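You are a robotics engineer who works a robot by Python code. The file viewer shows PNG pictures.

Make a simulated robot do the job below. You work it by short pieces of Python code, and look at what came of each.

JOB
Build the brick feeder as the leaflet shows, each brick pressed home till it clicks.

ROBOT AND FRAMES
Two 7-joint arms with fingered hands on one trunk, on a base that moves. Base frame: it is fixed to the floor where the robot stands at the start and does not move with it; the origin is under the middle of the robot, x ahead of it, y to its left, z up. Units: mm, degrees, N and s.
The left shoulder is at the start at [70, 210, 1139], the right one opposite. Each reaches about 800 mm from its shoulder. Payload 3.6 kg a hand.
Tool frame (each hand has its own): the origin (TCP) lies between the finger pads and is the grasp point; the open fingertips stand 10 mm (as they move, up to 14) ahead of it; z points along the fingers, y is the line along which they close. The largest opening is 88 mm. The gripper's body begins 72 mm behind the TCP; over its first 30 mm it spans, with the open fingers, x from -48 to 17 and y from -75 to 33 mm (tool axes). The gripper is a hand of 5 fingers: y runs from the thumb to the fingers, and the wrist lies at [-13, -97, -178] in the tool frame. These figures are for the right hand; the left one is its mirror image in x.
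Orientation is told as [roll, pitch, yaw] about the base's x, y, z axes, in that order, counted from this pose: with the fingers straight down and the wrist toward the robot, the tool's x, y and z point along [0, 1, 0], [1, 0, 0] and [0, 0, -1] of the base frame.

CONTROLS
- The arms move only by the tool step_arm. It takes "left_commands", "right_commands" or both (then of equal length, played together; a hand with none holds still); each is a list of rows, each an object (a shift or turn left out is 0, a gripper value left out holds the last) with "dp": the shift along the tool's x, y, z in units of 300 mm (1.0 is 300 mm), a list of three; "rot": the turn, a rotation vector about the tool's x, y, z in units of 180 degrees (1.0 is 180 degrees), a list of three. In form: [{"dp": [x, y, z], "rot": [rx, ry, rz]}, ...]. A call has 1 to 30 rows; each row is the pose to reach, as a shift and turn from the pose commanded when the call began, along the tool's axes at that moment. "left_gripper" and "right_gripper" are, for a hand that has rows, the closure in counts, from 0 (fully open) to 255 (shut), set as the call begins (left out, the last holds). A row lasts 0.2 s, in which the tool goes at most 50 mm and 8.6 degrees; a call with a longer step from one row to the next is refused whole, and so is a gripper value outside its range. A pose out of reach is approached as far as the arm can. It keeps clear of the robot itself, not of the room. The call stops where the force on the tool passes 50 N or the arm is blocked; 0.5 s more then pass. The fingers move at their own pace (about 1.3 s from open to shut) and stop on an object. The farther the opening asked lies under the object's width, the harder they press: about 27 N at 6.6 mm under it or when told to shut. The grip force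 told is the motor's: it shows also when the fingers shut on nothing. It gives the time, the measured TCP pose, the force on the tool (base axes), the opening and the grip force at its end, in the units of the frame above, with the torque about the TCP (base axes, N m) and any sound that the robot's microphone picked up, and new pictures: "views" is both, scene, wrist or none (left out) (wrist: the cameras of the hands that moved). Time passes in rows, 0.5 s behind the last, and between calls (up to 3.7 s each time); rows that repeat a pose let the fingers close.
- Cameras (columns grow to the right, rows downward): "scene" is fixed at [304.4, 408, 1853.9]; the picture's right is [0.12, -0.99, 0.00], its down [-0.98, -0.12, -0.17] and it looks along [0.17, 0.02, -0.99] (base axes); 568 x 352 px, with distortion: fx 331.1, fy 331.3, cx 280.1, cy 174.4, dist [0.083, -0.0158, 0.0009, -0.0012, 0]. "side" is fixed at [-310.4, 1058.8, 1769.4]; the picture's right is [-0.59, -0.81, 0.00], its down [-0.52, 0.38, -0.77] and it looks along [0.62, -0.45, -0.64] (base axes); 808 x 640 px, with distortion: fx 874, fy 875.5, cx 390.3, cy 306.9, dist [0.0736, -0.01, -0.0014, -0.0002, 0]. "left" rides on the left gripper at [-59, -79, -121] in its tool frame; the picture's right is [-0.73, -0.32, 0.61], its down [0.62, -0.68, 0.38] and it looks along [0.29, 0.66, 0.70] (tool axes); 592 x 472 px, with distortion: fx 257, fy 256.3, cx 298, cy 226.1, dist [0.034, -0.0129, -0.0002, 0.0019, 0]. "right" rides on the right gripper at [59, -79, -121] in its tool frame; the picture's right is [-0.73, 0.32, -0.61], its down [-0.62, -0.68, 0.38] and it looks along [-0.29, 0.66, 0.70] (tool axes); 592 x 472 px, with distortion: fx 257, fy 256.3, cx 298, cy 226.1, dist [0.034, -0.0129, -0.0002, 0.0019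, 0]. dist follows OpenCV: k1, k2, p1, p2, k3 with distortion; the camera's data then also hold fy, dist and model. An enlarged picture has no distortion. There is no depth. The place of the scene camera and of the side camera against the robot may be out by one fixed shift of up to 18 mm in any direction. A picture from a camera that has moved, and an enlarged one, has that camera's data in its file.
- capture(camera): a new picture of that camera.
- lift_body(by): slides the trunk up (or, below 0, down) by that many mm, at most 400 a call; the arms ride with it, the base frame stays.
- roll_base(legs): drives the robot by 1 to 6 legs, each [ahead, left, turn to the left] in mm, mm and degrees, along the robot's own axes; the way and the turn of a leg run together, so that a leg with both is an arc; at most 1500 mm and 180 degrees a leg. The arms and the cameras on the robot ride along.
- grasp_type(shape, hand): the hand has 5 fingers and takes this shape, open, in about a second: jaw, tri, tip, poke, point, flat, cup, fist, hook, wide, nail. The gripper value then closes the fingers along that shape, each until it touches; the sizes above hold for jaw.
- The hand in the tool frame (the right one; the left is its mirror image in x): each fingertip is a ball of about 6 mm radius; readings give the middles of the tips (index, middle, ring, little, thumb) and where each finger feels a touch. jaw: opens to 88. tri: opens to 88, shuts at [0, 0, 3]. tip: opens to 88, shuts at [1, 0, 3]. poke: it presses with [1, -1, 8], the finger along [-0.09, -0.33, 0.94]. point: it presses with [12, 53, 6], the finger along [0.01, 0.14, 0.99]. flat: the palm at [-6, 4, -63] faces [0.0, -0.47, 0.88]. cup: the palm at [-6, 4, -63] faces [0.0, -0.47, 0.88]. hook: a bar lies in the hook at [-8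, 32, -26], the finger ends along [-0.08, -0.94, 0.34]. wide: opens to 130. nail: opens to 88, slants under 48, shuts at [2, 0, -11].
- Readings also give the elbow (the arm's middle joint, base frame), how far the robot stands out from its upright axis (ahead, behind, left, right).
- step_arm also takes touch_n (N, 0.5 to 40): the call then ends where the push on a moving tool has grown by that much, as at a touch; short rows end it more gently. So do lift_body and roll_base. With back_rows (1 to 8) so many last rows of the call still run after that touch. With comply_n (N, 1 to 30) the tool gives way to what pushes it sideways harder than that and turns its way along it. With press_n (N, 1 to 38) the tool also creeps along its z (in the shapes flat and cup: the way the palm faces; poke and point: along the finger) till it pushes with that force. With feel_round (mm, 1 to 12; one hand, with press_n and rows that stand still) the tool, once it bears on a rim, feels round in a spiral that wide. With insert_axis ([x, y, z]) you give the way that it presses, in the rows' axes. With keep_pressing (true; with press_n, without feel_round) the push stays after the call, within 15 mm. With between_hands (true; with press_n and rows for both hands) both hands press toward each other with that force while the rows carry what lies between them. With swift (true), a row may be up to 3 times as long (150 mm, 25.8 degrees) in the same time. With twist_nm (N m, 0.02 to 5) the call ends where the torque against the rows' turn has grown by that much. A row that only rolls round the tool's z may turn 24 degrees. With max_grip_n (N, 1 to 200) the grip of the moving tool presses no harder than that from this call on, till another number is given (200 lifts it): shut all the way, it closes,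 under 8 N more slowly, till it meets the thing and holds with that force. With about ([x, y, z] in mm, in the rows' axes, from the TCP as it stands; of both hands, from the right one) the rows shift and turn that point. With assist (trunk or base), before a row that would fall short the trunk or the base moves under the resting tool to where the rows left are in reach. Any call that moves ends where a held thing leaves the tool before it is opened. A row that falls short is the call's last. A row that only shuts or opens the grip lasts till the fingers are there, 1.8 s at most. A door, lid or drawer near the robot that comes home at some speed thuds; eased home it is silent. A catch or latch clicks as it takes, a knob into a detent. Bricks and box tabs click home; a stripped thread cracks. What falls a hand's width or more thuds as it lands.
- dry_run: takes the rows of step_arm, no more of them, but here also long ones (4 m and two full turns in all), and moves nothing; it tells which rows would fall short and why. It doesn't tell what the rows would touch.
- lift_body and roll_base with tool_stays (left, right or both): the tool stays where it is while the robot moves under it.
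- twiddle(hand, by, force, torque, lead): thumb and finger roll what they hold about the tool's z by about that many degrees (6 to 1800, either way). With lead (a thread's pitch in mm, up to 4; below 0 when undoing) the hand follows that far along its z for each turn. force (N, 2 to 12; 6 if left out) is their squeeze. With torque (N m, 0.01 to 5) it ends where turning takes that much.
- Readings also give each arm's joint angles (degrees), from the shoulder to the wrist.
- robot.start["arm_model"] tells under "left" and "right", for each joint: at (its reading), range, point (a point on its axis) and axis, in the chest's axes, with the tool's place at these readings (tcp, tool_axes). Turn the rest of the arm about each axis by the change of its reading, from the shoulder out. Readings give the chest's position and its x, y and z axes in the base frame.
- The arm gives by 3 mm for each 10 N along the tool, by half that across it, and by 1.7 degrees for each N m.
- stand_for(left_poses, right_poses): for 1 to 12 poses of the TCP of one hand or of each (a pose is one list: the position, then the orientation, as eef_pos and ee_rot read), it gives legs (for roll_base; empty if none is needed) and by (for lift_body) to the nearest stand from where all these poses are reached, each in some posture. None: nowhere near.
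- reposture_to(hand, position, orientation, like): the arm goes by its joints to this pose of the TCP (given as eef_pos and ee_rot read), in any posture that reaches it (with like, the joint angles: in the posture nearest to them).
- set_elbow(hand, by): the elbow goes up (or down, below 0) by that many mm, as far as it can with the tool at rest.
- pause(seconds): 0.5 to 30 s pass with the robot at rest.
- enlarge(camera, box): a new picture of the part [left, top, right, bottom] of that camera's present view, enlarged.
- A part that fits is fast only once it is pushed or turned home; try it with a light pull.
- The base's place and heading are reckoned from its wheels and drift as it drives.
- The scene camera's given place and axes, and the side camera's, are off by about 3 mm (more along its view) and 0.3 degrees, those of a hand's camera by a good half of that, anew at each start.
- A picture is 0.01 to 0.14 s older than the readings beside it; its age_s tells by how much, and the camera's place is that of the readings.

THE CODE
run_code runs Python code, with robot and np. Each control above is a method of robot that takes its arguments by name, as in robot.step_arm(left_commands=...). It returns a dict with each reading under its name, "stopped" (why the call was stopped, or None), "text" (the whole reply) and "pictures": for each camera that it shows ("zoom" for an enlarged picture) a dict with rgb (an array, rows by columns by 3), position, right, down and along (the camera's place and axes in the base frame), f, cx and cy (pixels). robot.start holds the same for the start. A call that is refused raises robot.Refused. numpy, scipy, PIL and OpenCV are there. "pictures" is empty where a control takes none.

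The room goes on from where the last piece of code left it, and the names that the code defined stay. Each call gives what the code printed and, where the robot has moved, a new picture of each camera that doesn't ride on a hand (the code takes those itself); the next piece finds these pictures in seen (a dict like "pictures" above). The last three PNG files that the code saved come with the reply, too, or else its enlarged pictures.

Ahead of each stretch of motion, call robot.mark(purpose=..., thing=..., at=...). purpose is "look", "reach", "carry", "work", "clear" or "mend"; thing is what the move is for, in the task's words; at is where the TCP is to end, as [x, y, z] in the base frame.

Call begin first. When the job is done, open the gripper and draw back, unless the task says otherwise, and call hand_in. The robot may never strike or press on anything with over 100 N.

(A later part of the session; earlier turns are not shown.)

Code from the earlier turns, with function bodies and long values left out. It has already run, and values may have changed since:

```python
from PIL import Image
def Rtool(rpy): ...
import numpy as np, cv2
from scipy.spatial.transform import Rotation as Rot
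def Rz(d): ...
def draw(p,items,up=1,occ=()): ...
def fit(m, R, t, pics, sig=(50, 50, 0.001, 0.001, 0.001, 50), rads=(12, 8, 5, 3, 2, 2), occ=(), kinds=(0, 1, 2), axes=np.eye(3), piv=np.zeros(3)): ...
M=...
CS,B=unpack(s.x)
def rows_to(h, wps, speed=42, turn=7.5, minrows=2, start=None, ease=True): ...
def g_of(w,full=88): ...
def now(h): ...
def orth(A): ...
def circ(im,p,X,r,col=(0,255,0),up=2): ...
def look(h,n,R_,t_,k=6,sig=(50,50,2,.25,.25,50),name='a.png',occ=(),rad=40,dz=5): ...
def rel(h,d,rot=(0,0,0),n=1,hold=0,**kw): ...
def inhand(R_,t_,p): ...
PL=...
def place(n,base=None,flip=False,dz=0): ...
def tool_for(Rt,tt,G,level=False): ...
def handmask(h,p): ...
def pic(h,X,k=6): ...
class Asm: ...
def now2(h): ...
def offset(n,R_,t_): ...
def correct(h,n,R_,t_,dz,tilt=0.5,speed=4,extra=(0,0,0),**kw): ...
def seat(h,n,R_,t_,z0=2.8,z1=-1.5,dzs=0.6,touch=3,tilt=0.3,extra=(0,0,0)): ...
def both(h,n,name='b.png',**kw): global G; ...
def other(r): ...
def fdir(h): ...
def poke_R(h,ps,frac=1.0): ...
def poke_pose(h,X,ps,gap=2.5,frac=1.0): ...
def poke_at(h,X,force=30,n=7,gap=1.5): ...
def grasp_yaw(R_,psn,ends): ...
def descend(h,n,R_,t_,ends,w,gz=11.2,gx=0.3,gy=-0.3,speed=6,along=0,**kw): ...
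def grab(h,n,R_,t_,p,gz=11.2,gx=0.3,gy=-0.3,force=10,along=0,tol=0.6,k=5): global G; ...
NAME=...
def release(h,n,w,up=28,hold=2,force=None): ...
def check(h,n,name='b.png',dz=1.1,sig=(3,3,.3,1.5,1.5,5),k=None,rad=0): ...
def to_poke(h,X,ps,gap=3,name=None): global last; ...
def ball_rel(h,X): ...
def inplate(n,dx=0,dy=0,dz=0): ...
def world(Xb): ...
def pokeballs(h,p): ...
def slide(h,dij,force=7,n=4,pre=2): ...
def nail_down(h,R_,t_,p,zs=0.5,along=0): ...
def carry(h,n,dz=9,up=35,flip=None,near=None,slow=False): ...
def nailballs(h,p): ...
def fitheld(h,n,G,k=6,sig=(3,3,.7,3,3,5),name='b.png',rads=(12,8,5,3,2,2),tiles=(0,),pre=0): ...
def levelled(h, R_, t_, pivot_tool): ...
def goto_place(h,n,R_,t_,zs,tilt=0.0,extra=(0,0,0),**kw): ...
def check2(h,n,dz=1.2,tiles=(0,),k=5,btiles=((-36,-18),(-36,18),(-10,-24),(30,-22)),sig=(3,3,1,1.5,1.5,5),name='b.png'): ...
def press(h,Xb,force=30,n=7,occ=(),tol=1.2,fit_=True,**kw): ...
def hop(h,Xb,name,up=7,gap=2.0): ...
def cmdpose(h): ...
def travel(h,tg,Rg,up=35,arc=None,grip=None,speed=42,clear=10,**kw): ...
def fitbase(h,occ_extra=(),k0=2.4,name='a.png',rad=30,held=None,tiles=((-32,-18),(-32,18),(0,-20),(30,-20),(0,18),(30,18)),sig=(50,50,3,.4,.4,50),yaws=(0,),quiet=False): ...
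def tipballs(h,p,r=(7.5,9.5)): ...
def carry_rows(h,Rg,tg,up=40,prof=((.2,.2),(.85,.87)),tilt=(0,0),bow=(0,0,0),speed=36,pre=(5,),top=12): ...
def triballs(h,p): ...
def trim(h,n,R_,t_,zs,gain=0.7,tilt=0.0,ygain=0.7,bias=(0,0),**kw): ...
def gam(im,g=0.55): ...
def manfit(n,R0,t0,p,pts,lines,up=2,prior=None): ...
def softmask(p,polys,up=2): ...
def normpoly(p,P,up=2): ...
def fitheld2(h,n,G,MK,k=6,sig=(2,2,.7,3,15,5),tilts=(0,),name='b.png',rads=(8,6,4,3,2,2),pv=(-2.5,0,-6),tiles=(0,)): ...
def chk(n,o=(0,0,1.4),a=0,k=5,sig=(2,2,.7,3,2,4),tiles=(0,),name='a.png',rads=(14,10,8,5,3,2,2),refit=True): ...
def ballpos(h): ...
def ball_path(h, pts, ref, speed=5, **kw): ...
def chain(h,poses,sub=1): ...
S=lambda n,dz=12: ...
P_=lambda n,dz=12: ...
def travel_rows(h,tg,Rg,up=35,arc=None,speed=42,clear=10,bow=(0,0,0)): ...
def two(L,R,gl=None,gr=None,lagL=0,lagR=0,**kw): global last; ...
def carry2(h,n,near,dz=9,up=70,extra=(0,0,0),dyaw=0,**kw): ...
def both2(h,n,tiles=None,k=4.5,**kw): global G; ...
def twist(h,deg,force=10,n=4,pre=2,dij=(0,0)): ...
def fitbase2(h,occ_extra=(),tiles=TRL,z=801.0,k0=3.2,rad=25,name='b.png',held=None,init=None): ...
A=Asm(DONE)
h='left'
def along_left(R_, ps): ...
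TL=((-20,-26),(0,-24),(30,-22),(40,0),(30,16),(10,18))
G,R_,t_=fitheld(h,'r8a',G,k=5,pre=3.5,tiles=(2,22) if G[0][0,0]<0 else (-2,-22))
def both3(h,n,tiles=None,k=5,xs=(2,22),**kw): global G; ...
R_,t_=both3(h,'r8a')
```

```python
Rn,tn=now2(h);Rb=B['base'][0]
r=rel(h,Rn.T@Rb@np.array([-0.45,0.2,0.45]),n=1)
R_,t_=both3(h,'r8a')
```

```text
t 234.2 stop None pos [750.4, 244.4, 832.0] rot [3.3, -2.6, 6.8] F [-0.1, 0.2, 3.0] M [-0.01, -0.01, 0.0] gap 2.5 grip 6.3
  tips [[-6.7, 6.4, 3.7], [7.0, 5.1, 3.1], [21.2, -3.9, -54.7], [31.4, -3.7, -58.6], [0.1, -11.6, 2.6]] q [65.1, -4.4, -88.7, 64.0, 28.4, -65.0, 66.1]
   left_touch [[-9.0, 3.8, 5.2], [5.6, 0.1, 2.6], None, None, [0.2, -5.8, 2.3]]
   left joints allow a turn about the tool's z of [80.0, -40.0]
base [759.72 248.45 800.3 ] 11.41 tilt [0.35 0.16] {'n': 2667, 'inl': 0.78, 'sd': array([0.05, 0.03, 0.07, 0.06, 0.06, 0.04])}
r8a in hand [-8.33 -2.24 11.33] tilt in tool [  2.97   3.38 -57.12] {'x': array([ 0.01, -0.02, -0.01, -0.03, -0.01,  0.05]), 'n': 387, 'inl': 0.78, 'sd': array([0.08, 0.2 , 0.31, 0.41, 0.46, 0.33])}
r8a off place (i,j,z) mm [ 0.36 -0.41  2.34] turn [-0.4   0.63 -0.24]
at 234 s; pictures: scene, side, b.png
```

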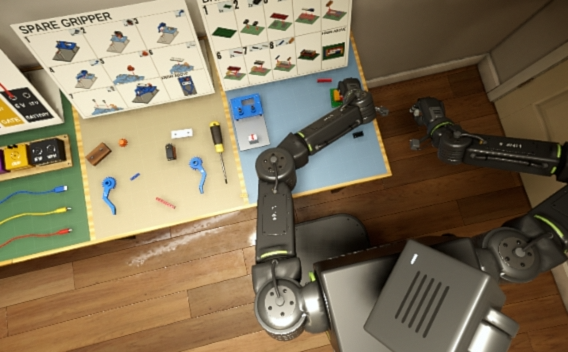

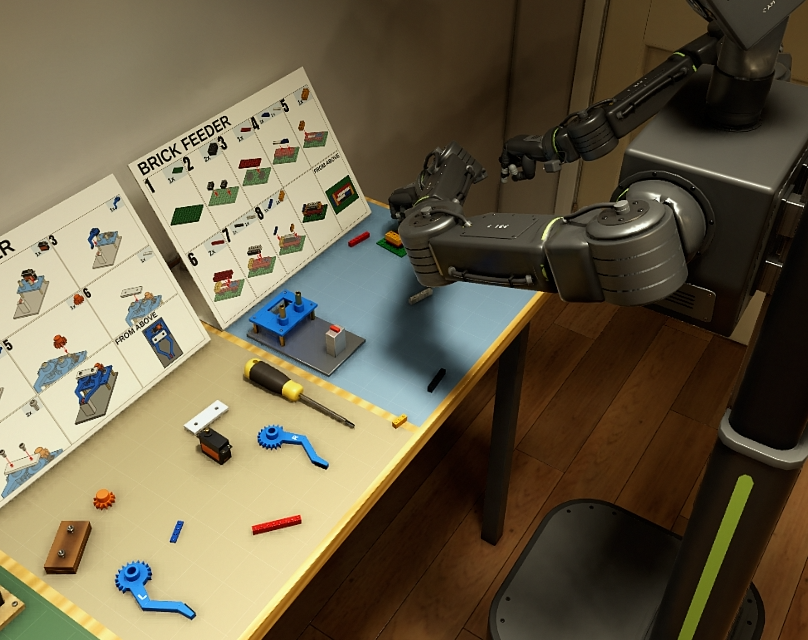

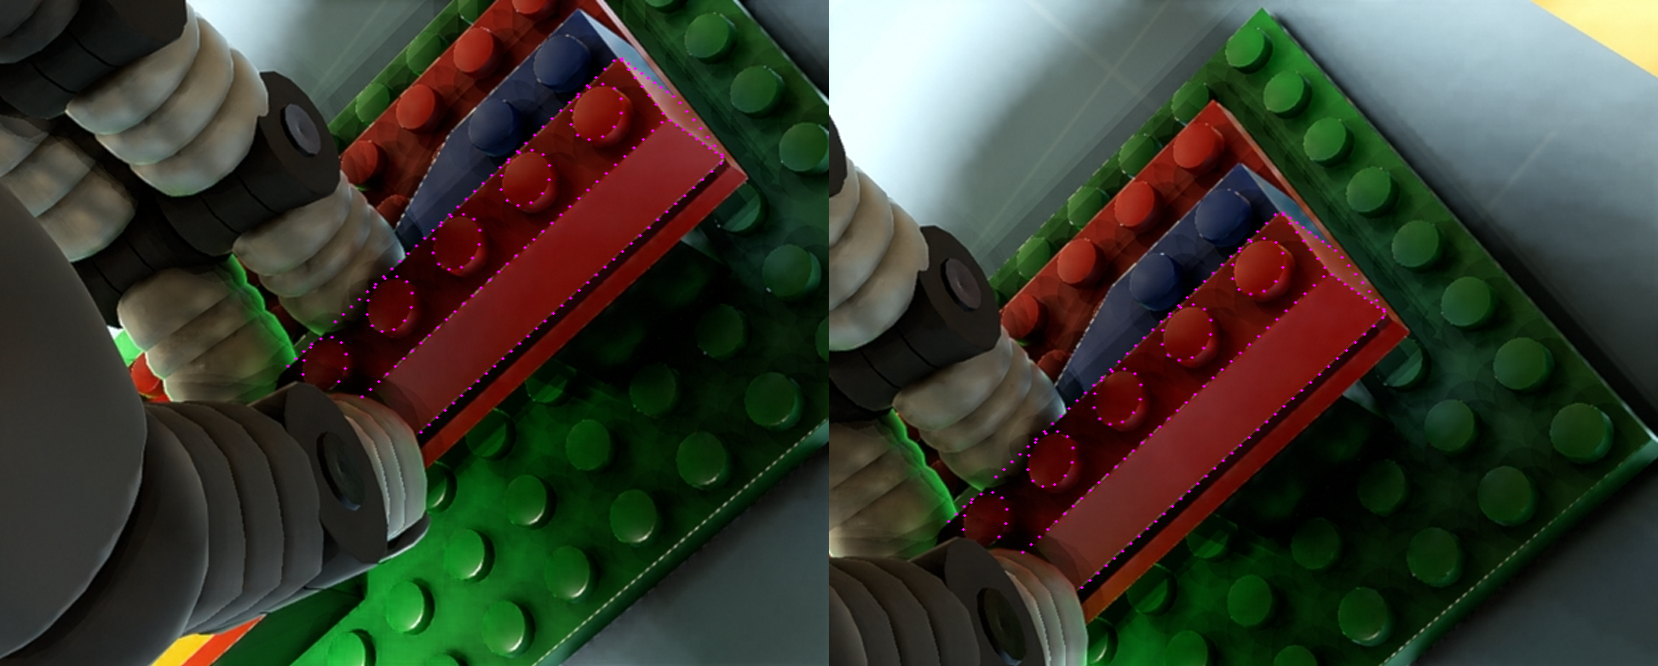

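```python
r=rel(h,Rn.T@Rb@np.array([-0.1,0.1,1.4]),n=1,hold=1)
R_,t_=both3(h,'r8a')
```

```text
t 234.9 stop None pos [750.7, 245.1, 832.3] rot [3.3, -2.5, 7.0] F [0.4, 0.0, -0.7] M [0.01, 0.02, 0.0] gap 2.4 grip 6.2
  tips [[-6.7, 6.4, 3.7], [7.0, 5.1, 3.1], [21.2, -3.9, -54.7], [31.4, -3.7, -58.6], [0.1, -11.6, 2.6]] q [65.1, -4.3, -88.7, 64.0, 28.4, -65.0, 66.0]
   left_touch [[-8.1, 2.4, 4.2], [6.5, 1.1, 2.4], None, None, [-0.3, -5.8, 3.0]]
   left joints allow a turn about the tool's z of [80.0, -40.0]
base [760.37 248.57 801.9 ] 11.48 tilt [0.28 0.22] {'n': 2712, 'inl': 0.78, 'sd': array([0.05, 0.03, 0.06, 0.06, 0.06, 0.04])}
r8a in hand [-8.35 -2.2  11.37] tilt in tool [  2.99   3.43 -57.12] {'x': array([-0.01,  0.04,  0.04,  0.05, -0.01, -0.11]), 'n': 390, 'inl': 0.8, 'sd': array([0.07, 0.21, 0.32, 0.41, 0.4 , 0.29])}
r8a off place (i,j,z) mm [ 0.05 -0.1   2.33] turn [-0.48  0.67 -0.11]
at 235 s; pictures: scene, side, b.png
```

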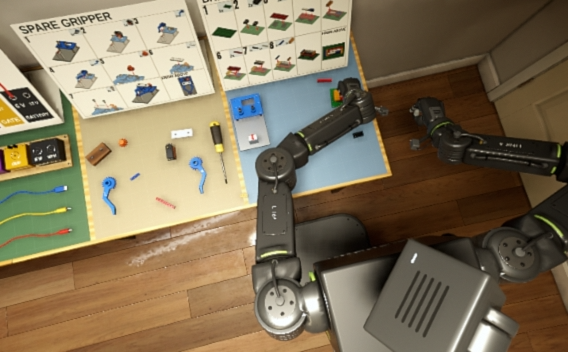

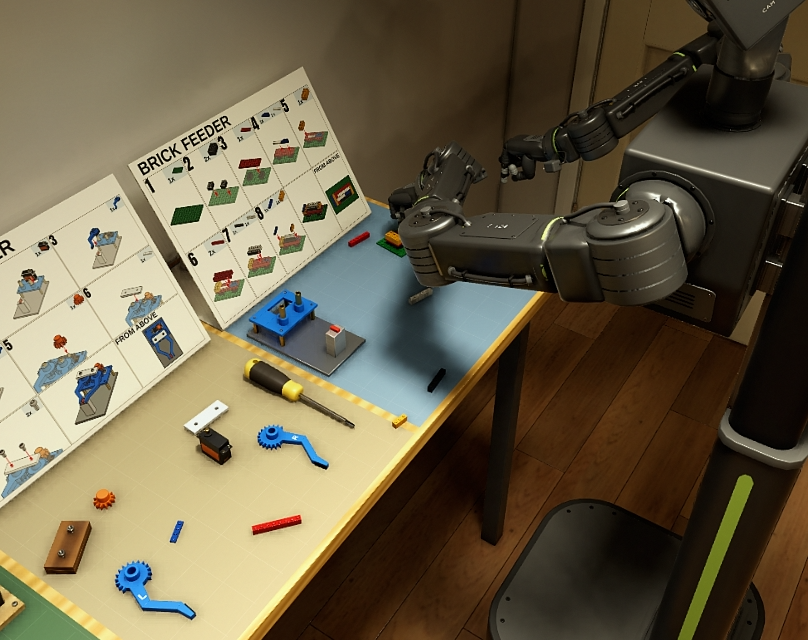

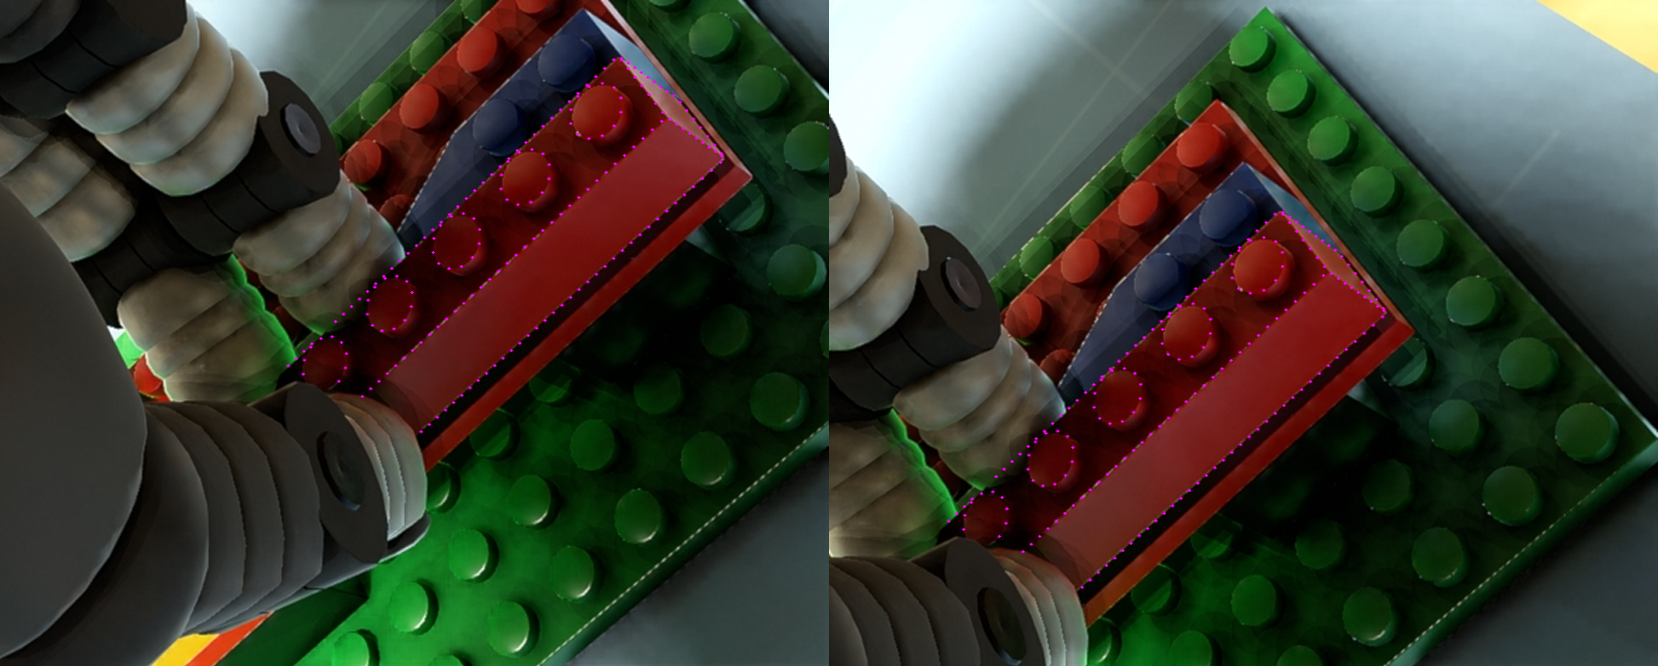

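```python
r=release(h,'r8a',14,up=28,hold=2)
fitbase(h,occ_extra=[(M['r8a'],)+place('r8a',dz=1.5)],name=None,tiles=TL,rad=20)
R_,t_=chk('r8a',(0,0,1.5),0,k=4.5,tiles=(-8,18),sig=(2,2,.5,3,1,3),rads=(10,8,5,3,2,2),refit=False)
```

```text
t 237.6 stop None pos [751.7, 246.0, 859.7] rot [3.3, -2.6, 6.8] F [-0.3, 0.8, -0.4] M [0.0, 0.02, -0.02] gap 12.5 grip 0.1
  tips [[-6.6, 13.5, 3.6], [7.2, 13.3, 5.0], [21.6, -6.3, -47.6], [30.9, -6.9, -52.2], [0.7, -14.0, 2.7]] q [67.3, -3.3, -86.6, 67.6, 30.1, -68.6, 64.9]
   left joints allow a turn about the tool's z of [80.0, -40.0]
base [759.89 247.66 802.08] 11.25 tilt [0.26 0.28] {'n': 3909, 'inl': 0.81, 'sd': array([0.04, 0.03, 0.07, 0.06, 0.05, 0.03])}
{'x': array([-0.12, -0.45,  0.14,  0.67,  0.11,  0.15]), 'n': 411, 'inl': 0.74, 'sd': array([0.12, 0.19, 0.34, 0.48, 0.42, 0.25])}
r8a off place (i,j,z) mm [-0.12 -0.45  1.64] turn [0.67 0.11 0.15]
at 238 s; pictures: scene, side, a.png
```

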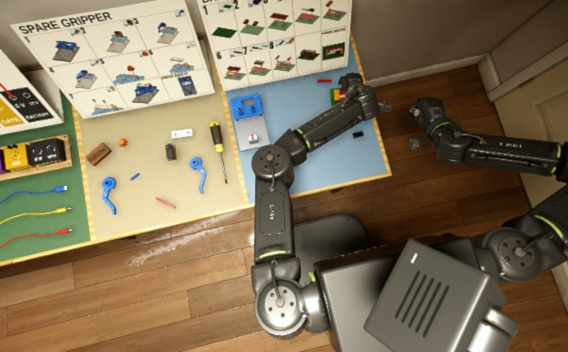

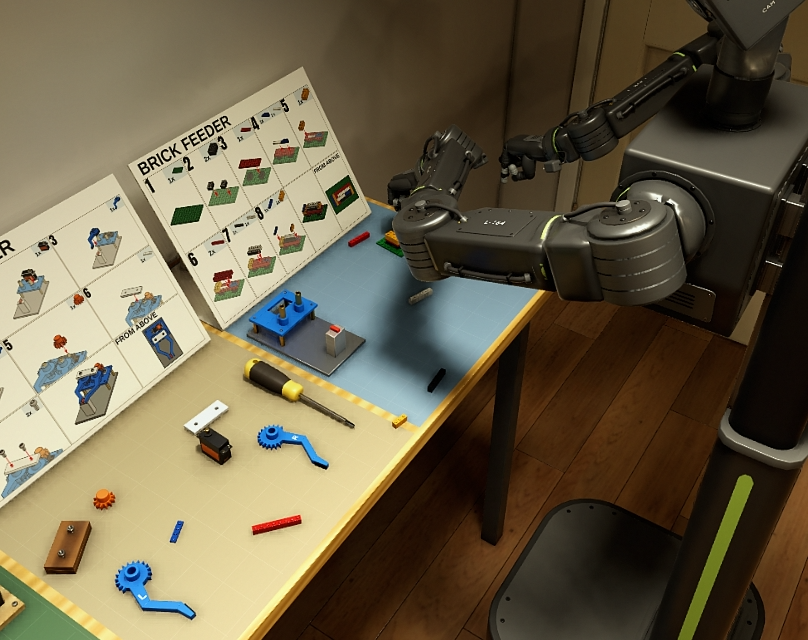

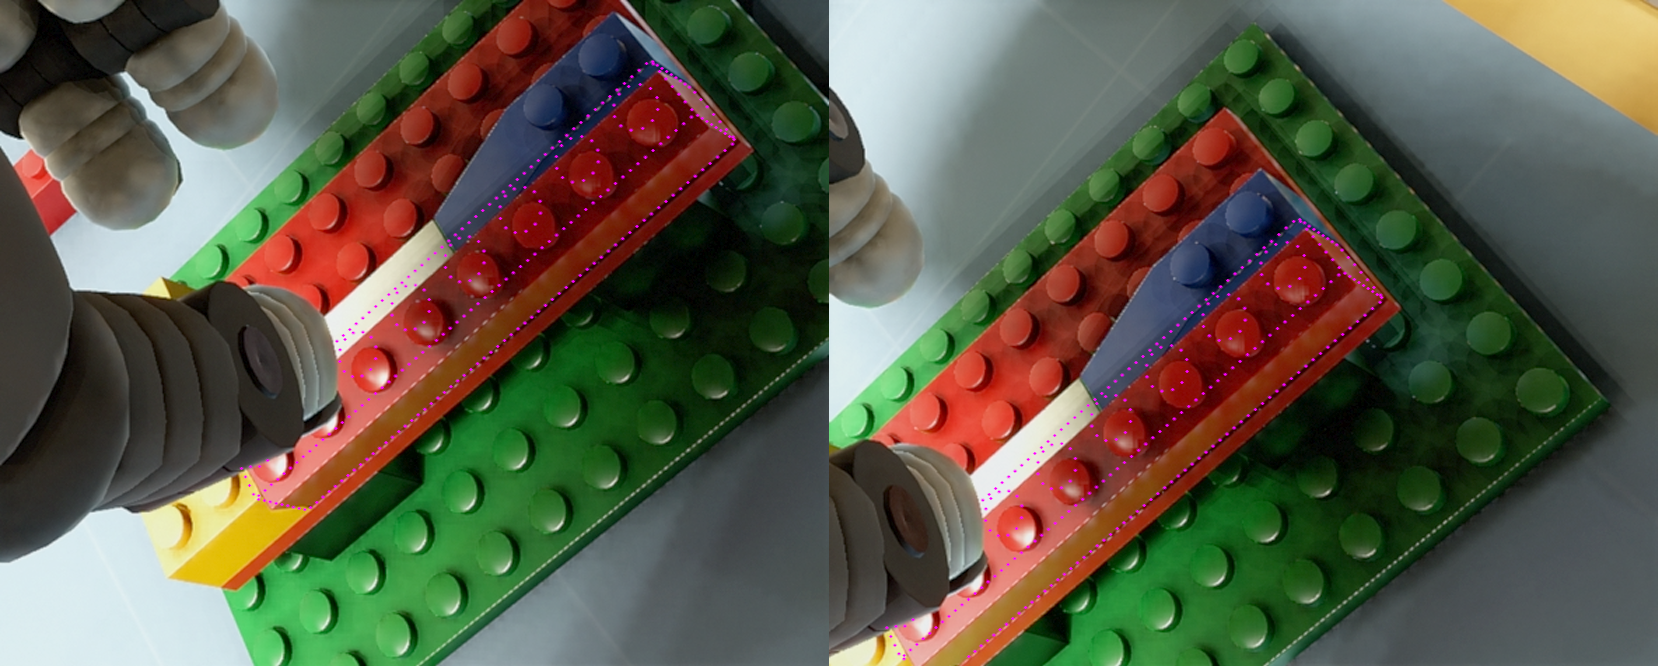

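```python
def chk_roll(n,rolls,o=(0,0,1.2),a=0,k=4.5,tiles=(-8,18),sig=(2,2,.6,5,1,3),name='a.png',js=(0,)):
    Rb,tb=B['base'];R0,t0=place(n);ps=[pic(h,t0+R0@np.array([x,0,M[n].h*.6]),k) for x in tiles]
    oc=tipballs(h,ps[0])+[(m,Rb@R,tb+Rb@t) for m,R,t in A.parts[1:] if t[2]+m.h>PL[n][2]+1];best=None
    for ro in rolls:
      for j in js:
        R_=Rot.from_rotvec(Rb[:,0]*np.radians(ro)).as_matrix()@Rz(a)@R0;t_=t0+Rb@(np.array(o,float)+[0,j,0])
        R_,t_,inf=fit(M[n],R_,t_,ps,occ=oc,sig=sig,rads=(8,6,4,3,2,2),axes=Rb);print(ro,j,inf['inl'],inf['n'],end=' ');offset(n,R_,t_)
        if best is None or inf['inl']>best[0]:best=(inf['inl'],R_,t_)
    _,R_,t_=best
    Image.fromarray(gam(np.hstack([draw(q,[(M[n],R_,t_)],2 if len(ps)==1 else 1.4,occ=oc) for q in ps]),.7)).save(name);return R_,t_
R_,t_=chk_roll('r8a',(0,6,12,18),js=(0,-1,-2))
```

```text
0 0 0.72 414 r8a off place (i,j,z) mm [-0.15 -0.4   1.54] turn [0.58 0.22 0.22]
0 -1 0.67 472 r8a off place (i,j,z) mm [ 0.12 -2.45  0.63] turn [-10.41  -0.31  -0.23]
0 -2 0.79 498 r8a off place (i,j,z) mm [ 0.29 -2.27  1.26] turn [ 1.73 -0.83 -0.28]
6 0 0.91 588 r8a off place (i,j,z) mm [-0.09  0.28  0.89] turn [13.1  -0.31  0.09]
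6 -1 0.87 594 r8a off place (i,j,z) mm [ 0.1  -0.32  1.17] turn [10.85 -0.69 -0.07]
6 -2 0.8 500 r8a off place (i,j,z) mm [ 0.29 -2.25  1.24] turn [ 1.76 -0.87 -0.29]
12 0 0.9 588 r8a off place (i,j,z) mm [-0.09  0.28  0.89] turn [13.12 -0.32  0.09]
12 -1 0.79 499 r8a off place (i,j,z) mm [ 0.34 -2.29  1.33] turn [ 1.83 -0.94 -0.33]
12 -2 0.8 488 r8a off place (i,j,z) mm [ 0.62 -2.08  1.6 ] turn [17.29 -0.3   0.05]
18 0 0.9 588 r8a off place (i,j,z) mm [-0.09  0.29  0.89] turn [13.14 -0.3   0.09]
18 -1 0.79 488 r8a off place (i,j,z) mm [ 0.6  -2.05  1.56] turn [17.34 -0.28  0.05]
18 -2 0.8 480 r8a off place (i,j,z) mm [ 0.57 -2.04  1.53] turn [17.34 -0.37  0.02]
at 238 s; pictures: a.png
```

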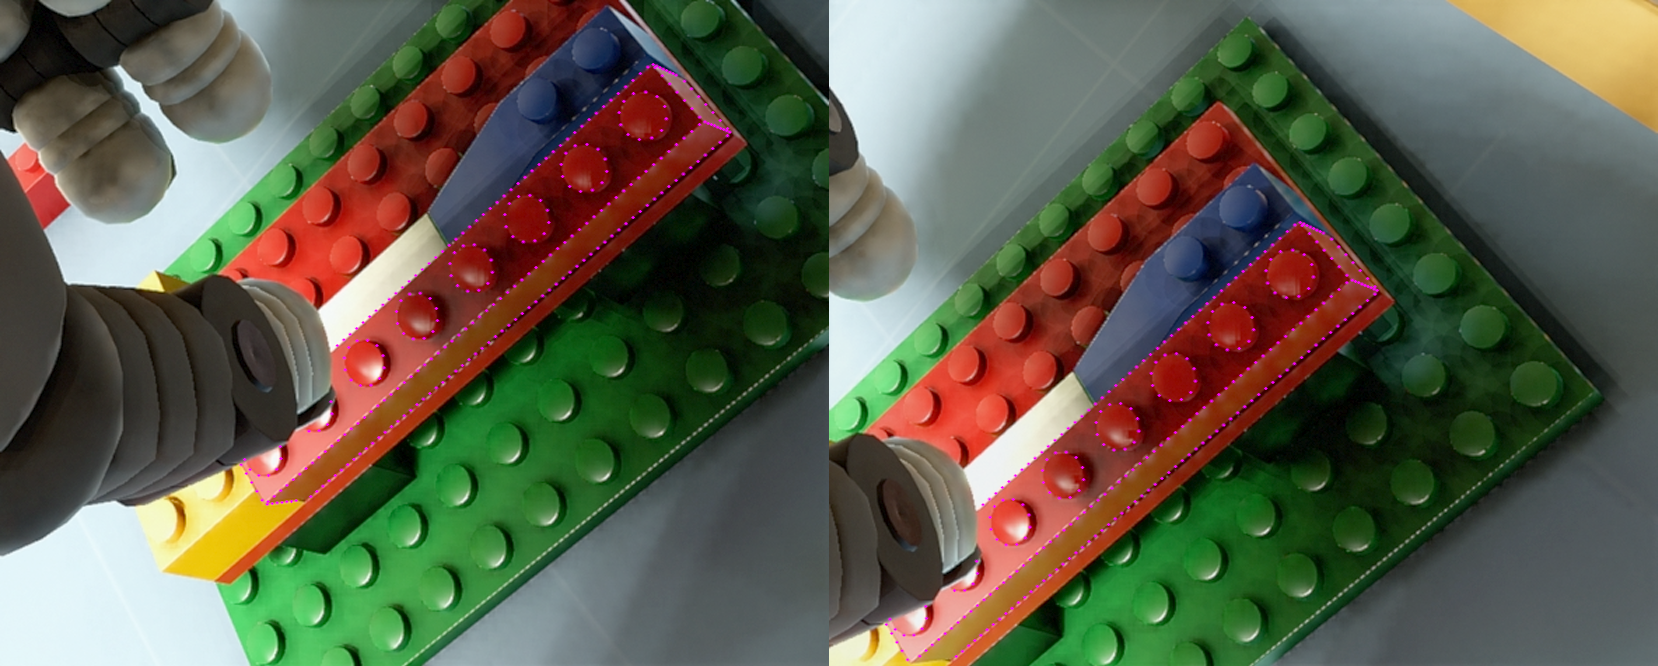

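```python
ref=place('r8a',(np.eye(3),np.zeros(3)))[1]
tgR,RgR=poke_pose('right',world(ref+[12,-16.5,3.5]),10,gap=0)
L=travel_rows('left',P_('r8b',48),Rtool([0,0,-22]),up=18,clear=5)
Rn,tn=now2('right');R=rows_to('right',[(tgR+[-14,-30,38],RgR),(tgR+[-2,-1,14],RgR),(tgR,RgR)],start=(Rn,tn),speed=26)
robot.mark(purpose='mend',thing=NAME['r8a'],at=tgR.tolist())
r=two(L,R,gl=g_of(24),lagR=3)
h='right';TR=((-42,-24),(-42,10),(-30,0),(-15,-26),(-15,10))
fitbase2(h,occ_extra=[(M['r8a'],)+place('r8a',dz=1.2)],tiles=TR,name='b.png')
R_,t_=chk_roll('r8a',(0,12),tiles=(-16,),k=5);print(ballpos(h)-ref)
```

```text
19 rows
t 242.1 stop None pos [340.3, 771.9, 841.2] rot [0.0, -0.5, -21.7] F [0.3, -0.3, 0.8] M [-0.02, 0.01, 0.03] gap 21.1 grip 0.1
  tips [[-7.8, 18.0, 3.1], [7.0, 17.2, 4.2], [21.6, -6.3, -47.6], [30.9, -6.9, -52.2], [0.0, -19.3, 2.8]] q [63.3, 94.7, -96.7, 87.8, 140.1, -40.8, -82.3]
   left joints allow a turn about the tool's z of [70.0, -20.0]
   right joints allow a turn about the tool's z of [60.0, -350.0]
t 242.1 stop None pos [732.2, 220.5, 827.0] rot [5.3, -19.0, 9.2] F [-1.1, -0.2, -0.8] M [-0.03, 0.01, -0.01] gap 0.1 grip 0.0
  tips [[2.2, 0.7, 3.1], [-7.5, -3.1, -40.1], [-20.6, -5.7, -45.8], [-30.6, -7.7, -52.6], [6.6, -2.7, -34.7]] q [71.8, 41.1, -109.9, 108.4, 3.8, -70.1, 113.1]
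   left joints allow a turn about the tool's z of [70.0, -20.0]
   right joints allow a turn about the tool's z of [60.0, -350.0]
base [761.14 248.96 801.22] 11.4 tilt [-0.    0.42] {'n': 3936, 'inl': 0.74, 'sd': array([0.09, 0.03, 0.07, 0.04, 0.06, 0.04])}
0 0 0.79 116 r8a off place (i,j,z) mm [-0.22 -1.73  1.07] turn [-7.41 -0.11 -0.39]
12 0 0.83 185 r8a off place (i,j,z) mm [-0.22 -0.3   1.26] turn [12.51  0.03  0.28]
[ 11.93 -19.3    7.44]
at 242 s; pictures: scene, side, b.png, a.png
```

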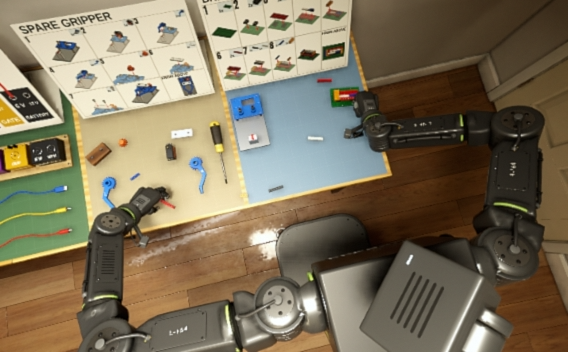

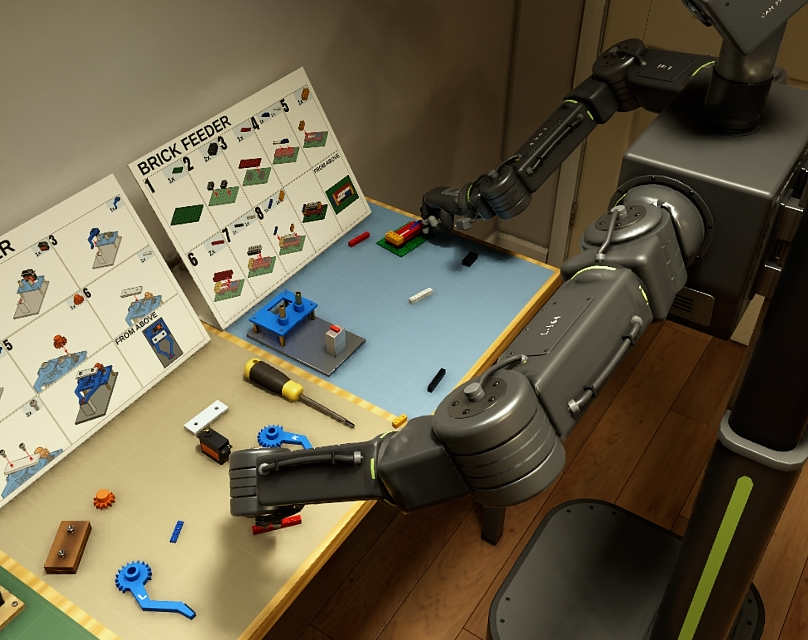

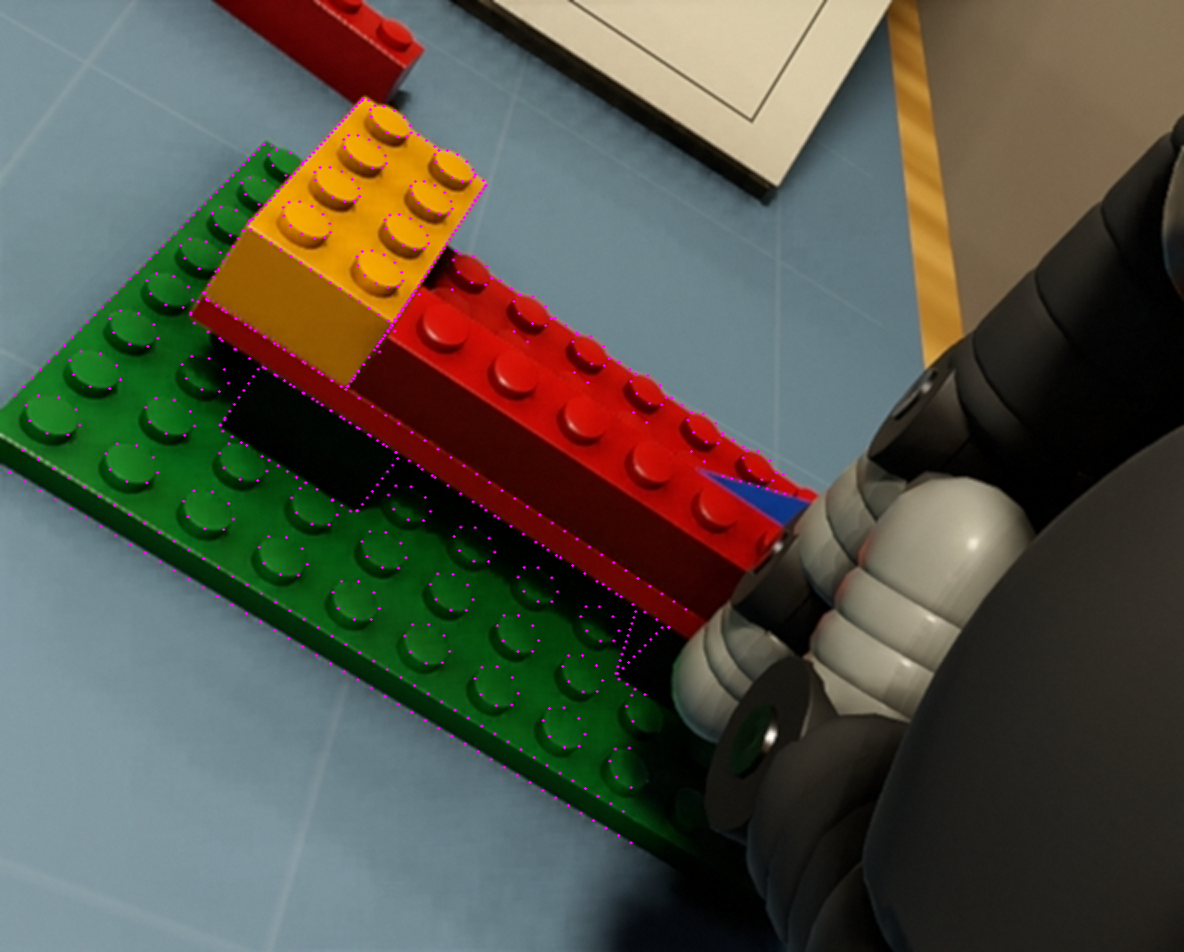

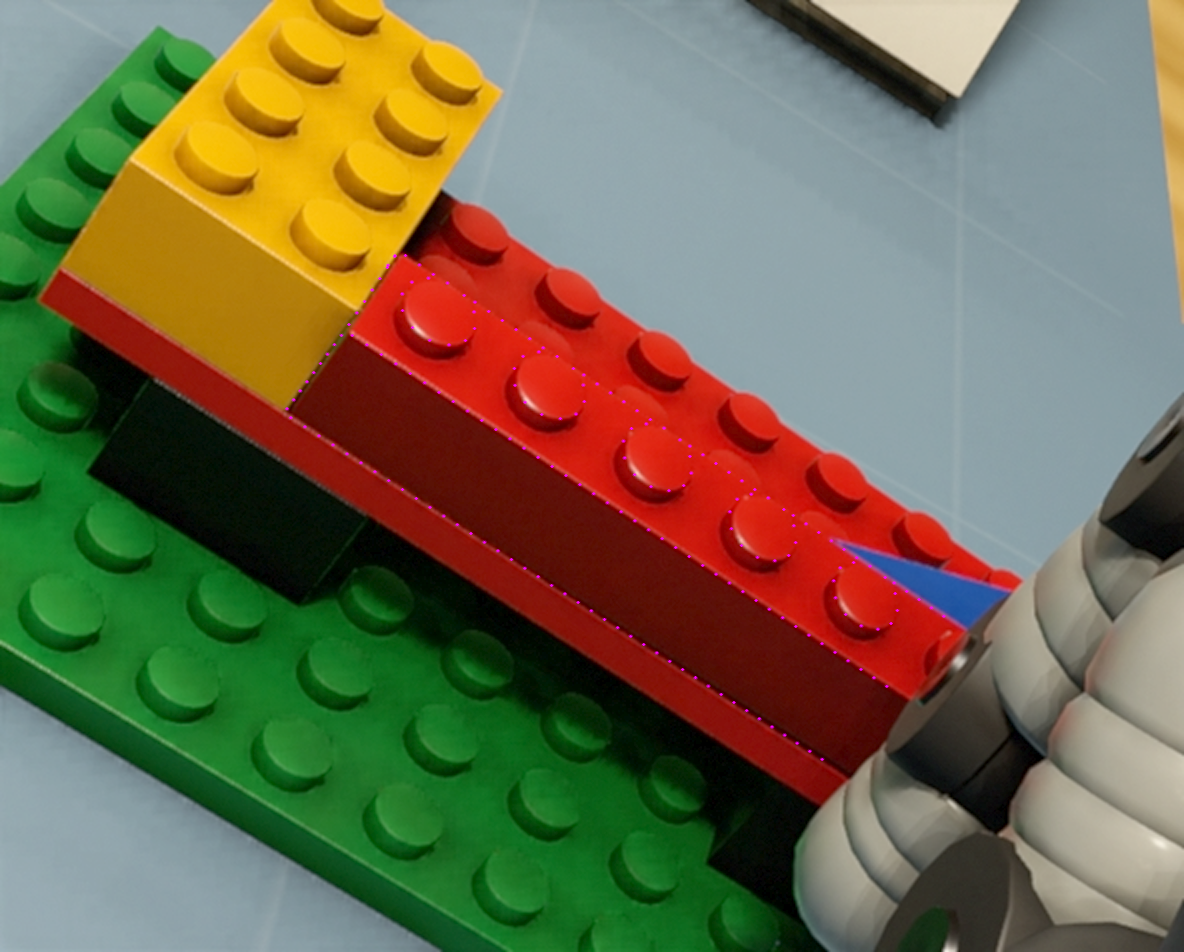

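```python
r=ball_path(h,[(12,-13.5,9),(12,-11.2,9.1),(12,-9.6,9.3)],ref,speed=3)
fitbase2(h,occ_extra=[(M['r8a'],)+place('r8a',dz=1.2)],tiles=TR,name=None)
R_,t_=chk_roll('r8a',(0,6,12),tiles=(-16,),k=5);print(ballpos(h)-ref)
```

```text
t 243.4 stop None pos [743.1, 222.2, 828.6] rot [5.3, -19.0, 9.2] F [0.0, 0.1, 0.4] M [0.0, 0.02, -0.01] gap 0.1 grip 0.0
  tips [[2.2, 0.7, 3.1], [-7.5, -3.1, -40.1], [-20.6, -5.7, -45.8], [-30.6, -7.7, -52.6], [6.6, -2.7, -34.7]] q [72.3, 41.1, -109.4, 107.0, 4.6, -68.6, 112.2]
   right joints allow a turn about the tool's z of [60.0, -350.0]
base [761.59 249.74 800.08] 11.89 tilt [0.08 0.5 ] {'n': 3724, 'inl': 0.73, 'sd': array([0.08, 0.03, 0.07, 0.04, 0.06, 0.04])}
0 0 0.82 118 r8a off place (i,j,z) mm [-0.2  -1.48  0.93] turn [-8.08 -0.2  -0.46]
6 0 0.87 194 r8a off place (i,j,z) mm [-0.24 -0.38  1.4 ] turn [12.47  0.02  0.26]
12 0 0.88 194 r8a off place (i,j,z) mm [-0.25 -0.38  1.41] turn [12.51  0.05  0.29]
[ 12.88 -11.61  10.13]
at 243 s; pictures: scene, side, a.png
```

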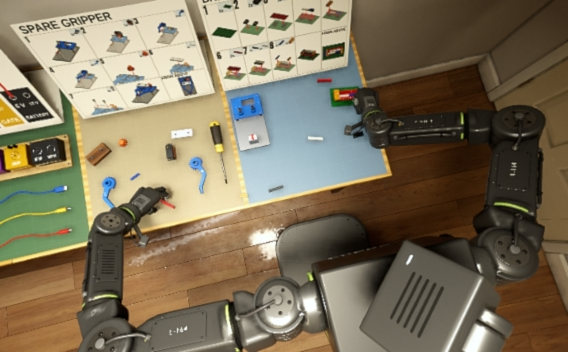

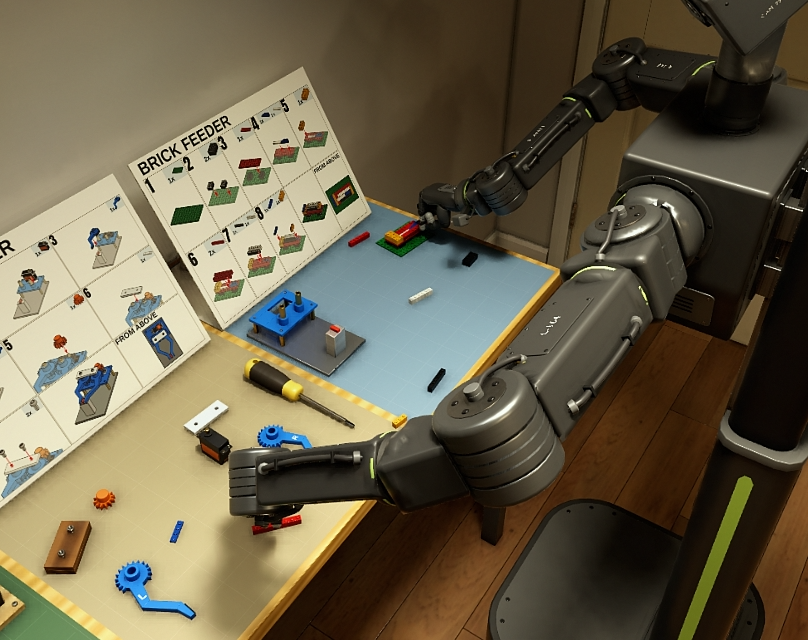

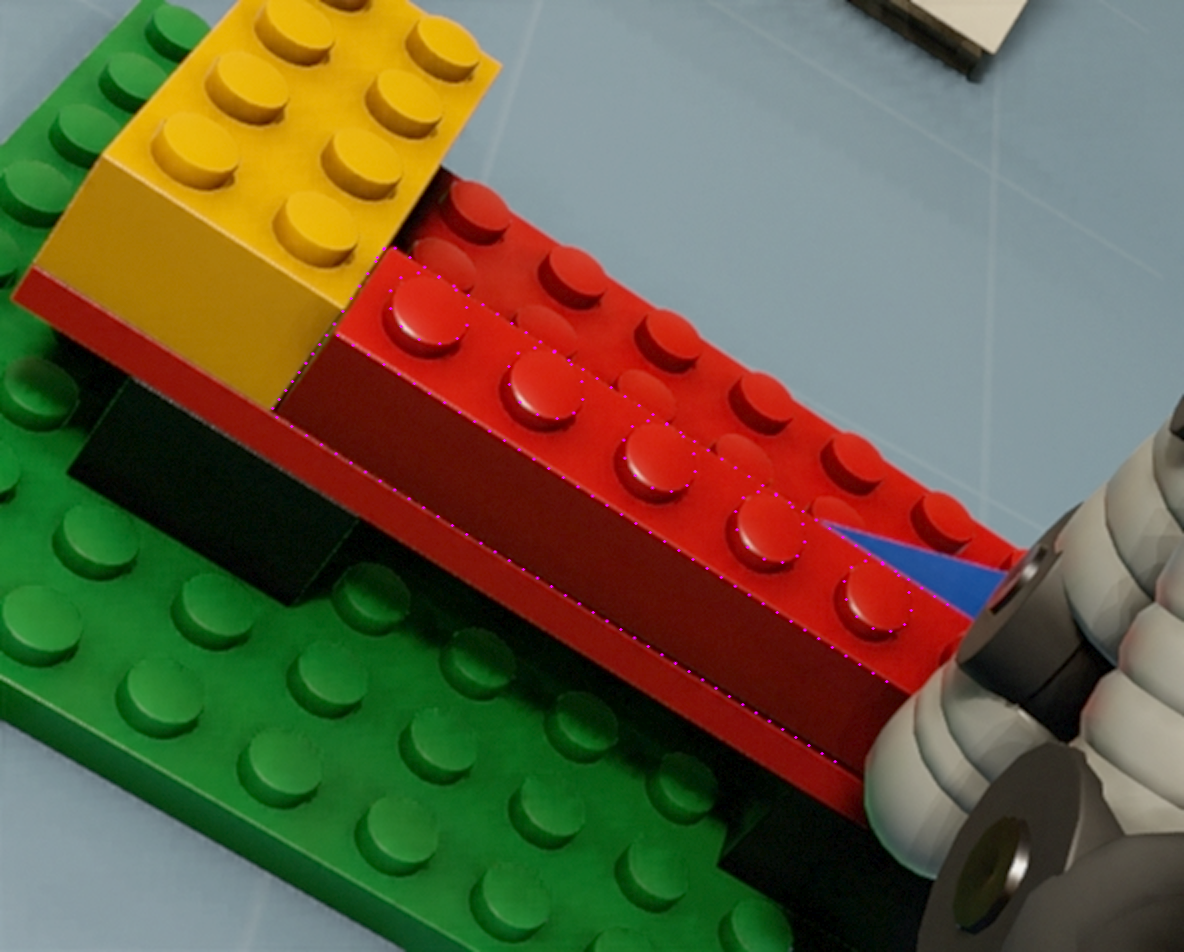

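```python
robot.mark(purpose='work',thing=NAME['r8a'],at=world(ref+[0,0,16]).tolist())
r=ball_path(h,[(12,-13.5,14),(9,-10,22),(1,-2,22),(0,-1.2,19.2)],ref,speed=9,quiet=True)
fitbase2(h,occ_extra=[(M['r8a'],)+place('r8a',dz=1.2)],tiles=TR,name=None)
R_,t_=chk_roll('r8a',(12,),tiles=(-16,),k=5);print(ballpos(h)-ref)
```

```text
base [761.63 250.41 799.95] 12.12 tilt [0.03 0.47] {'n': 4043, 'inl': 0.72, 'sd': array([0.08, 0.02, 0.08, 0.05, 0.06, 0.04])}
12 0 0.77 136 r8a off place (i,j,z) mm [-0.24 -0.05  0.99] turn [12.16  0.02  0.33]
[-0.45 -1.1  18.77]
at 245 s; pictures: scene, side, a.png
```

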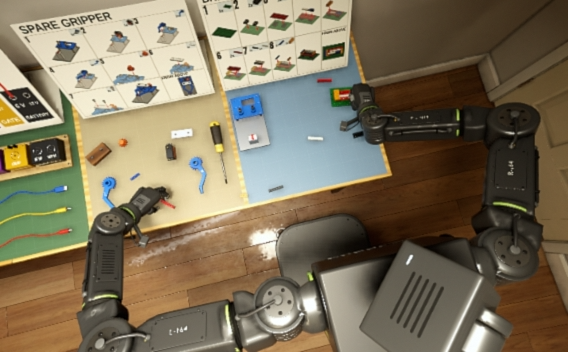

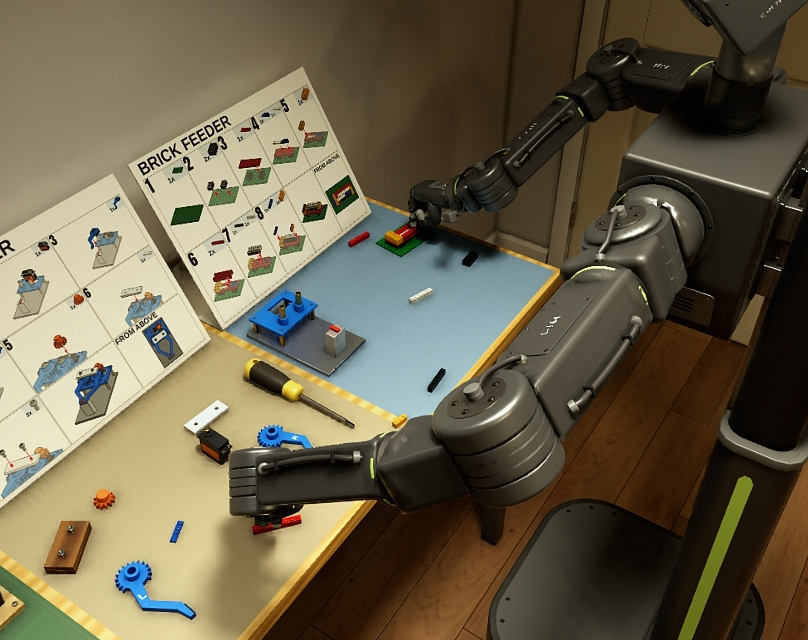

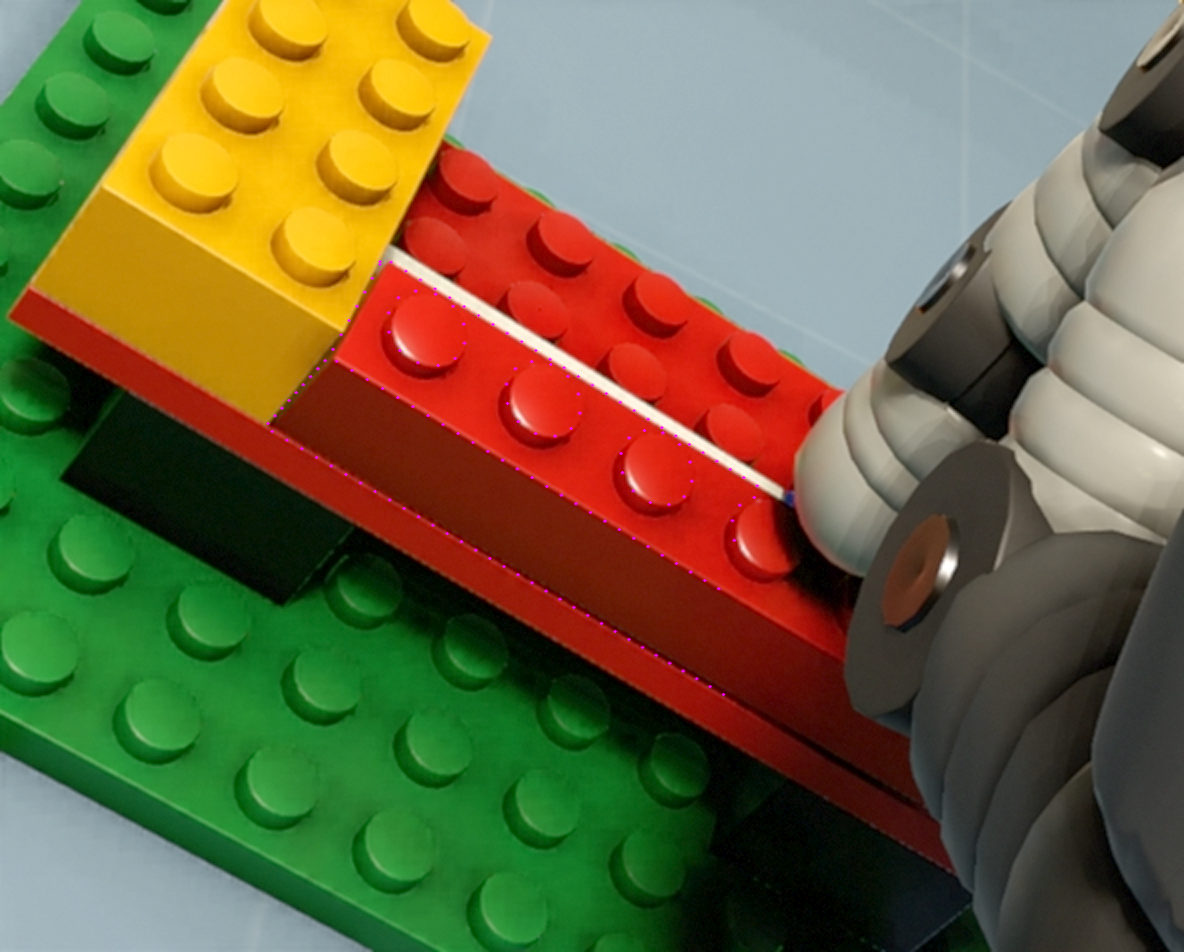

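```python
r=slide(h,(0.3,2.6),force=20,n=4,pre=3)
fitbase2(h,occ_extra=[(M['r8a'],)+place('r8a',dz=1.2)],tiles=TR,name=None)
R_,t_=chk_roll('r8a',(0,6,12),tiles=(-16,),k=5,o=(0,0,.8),sig=(.5,.4,.8,5,1,1));print(ballpos(h)-ref)
```

```text
t 246.7 stop None pos [751.8, 236.4, 833.0] rot [5.6, -19.4, 9.1] F [0.1, -4.2, 17.8] M [0.04, -0.01, 0.01] gap 0.1 grip 0.1
  tips [[1.6, -1.5, 1.8], [-7.5, -3.1, -40.1], [-20.6, -5.7, -45.8], [-30.6, -7.7, -52.6], [6.6, -2.7, -34.7]] q [71.7, 38.5, -107.4, 103.3, 5.7, -67.6, 110.8]
   right_touch [[1.9, -2.0, 5.6], None, None, None, None]
   right joints allow a turn about the tool's z of [20.0, -350.0]
[]
base [762.64 249.9  801.37] 12.01 tilt [-0.13  0.56] {'n': 3886, 'inl': 0.74, 'sd': array([0.07, 0.02, 0.07, 0.05, 0.06, 0.04])}
0 0 0.82 88 r8a off place (i,j,z) mm [-0.15 -0.23  0.37] turn [-1.96  0.07 -0.06]
6 0 0.87 95 r8a off place (i,j,z) mm [-0.23 -0.13  0.59] turn [ 2.46  0.07 -0.05]
12 0 0.74 133 r8a off place (i,j,z) mm [0.22 0.21 0.73] turn [14.45 -0.11 -0.07]
[ 0.68 -1.53 13.69]
at 247 s; pictures: scene, side, a.png
```

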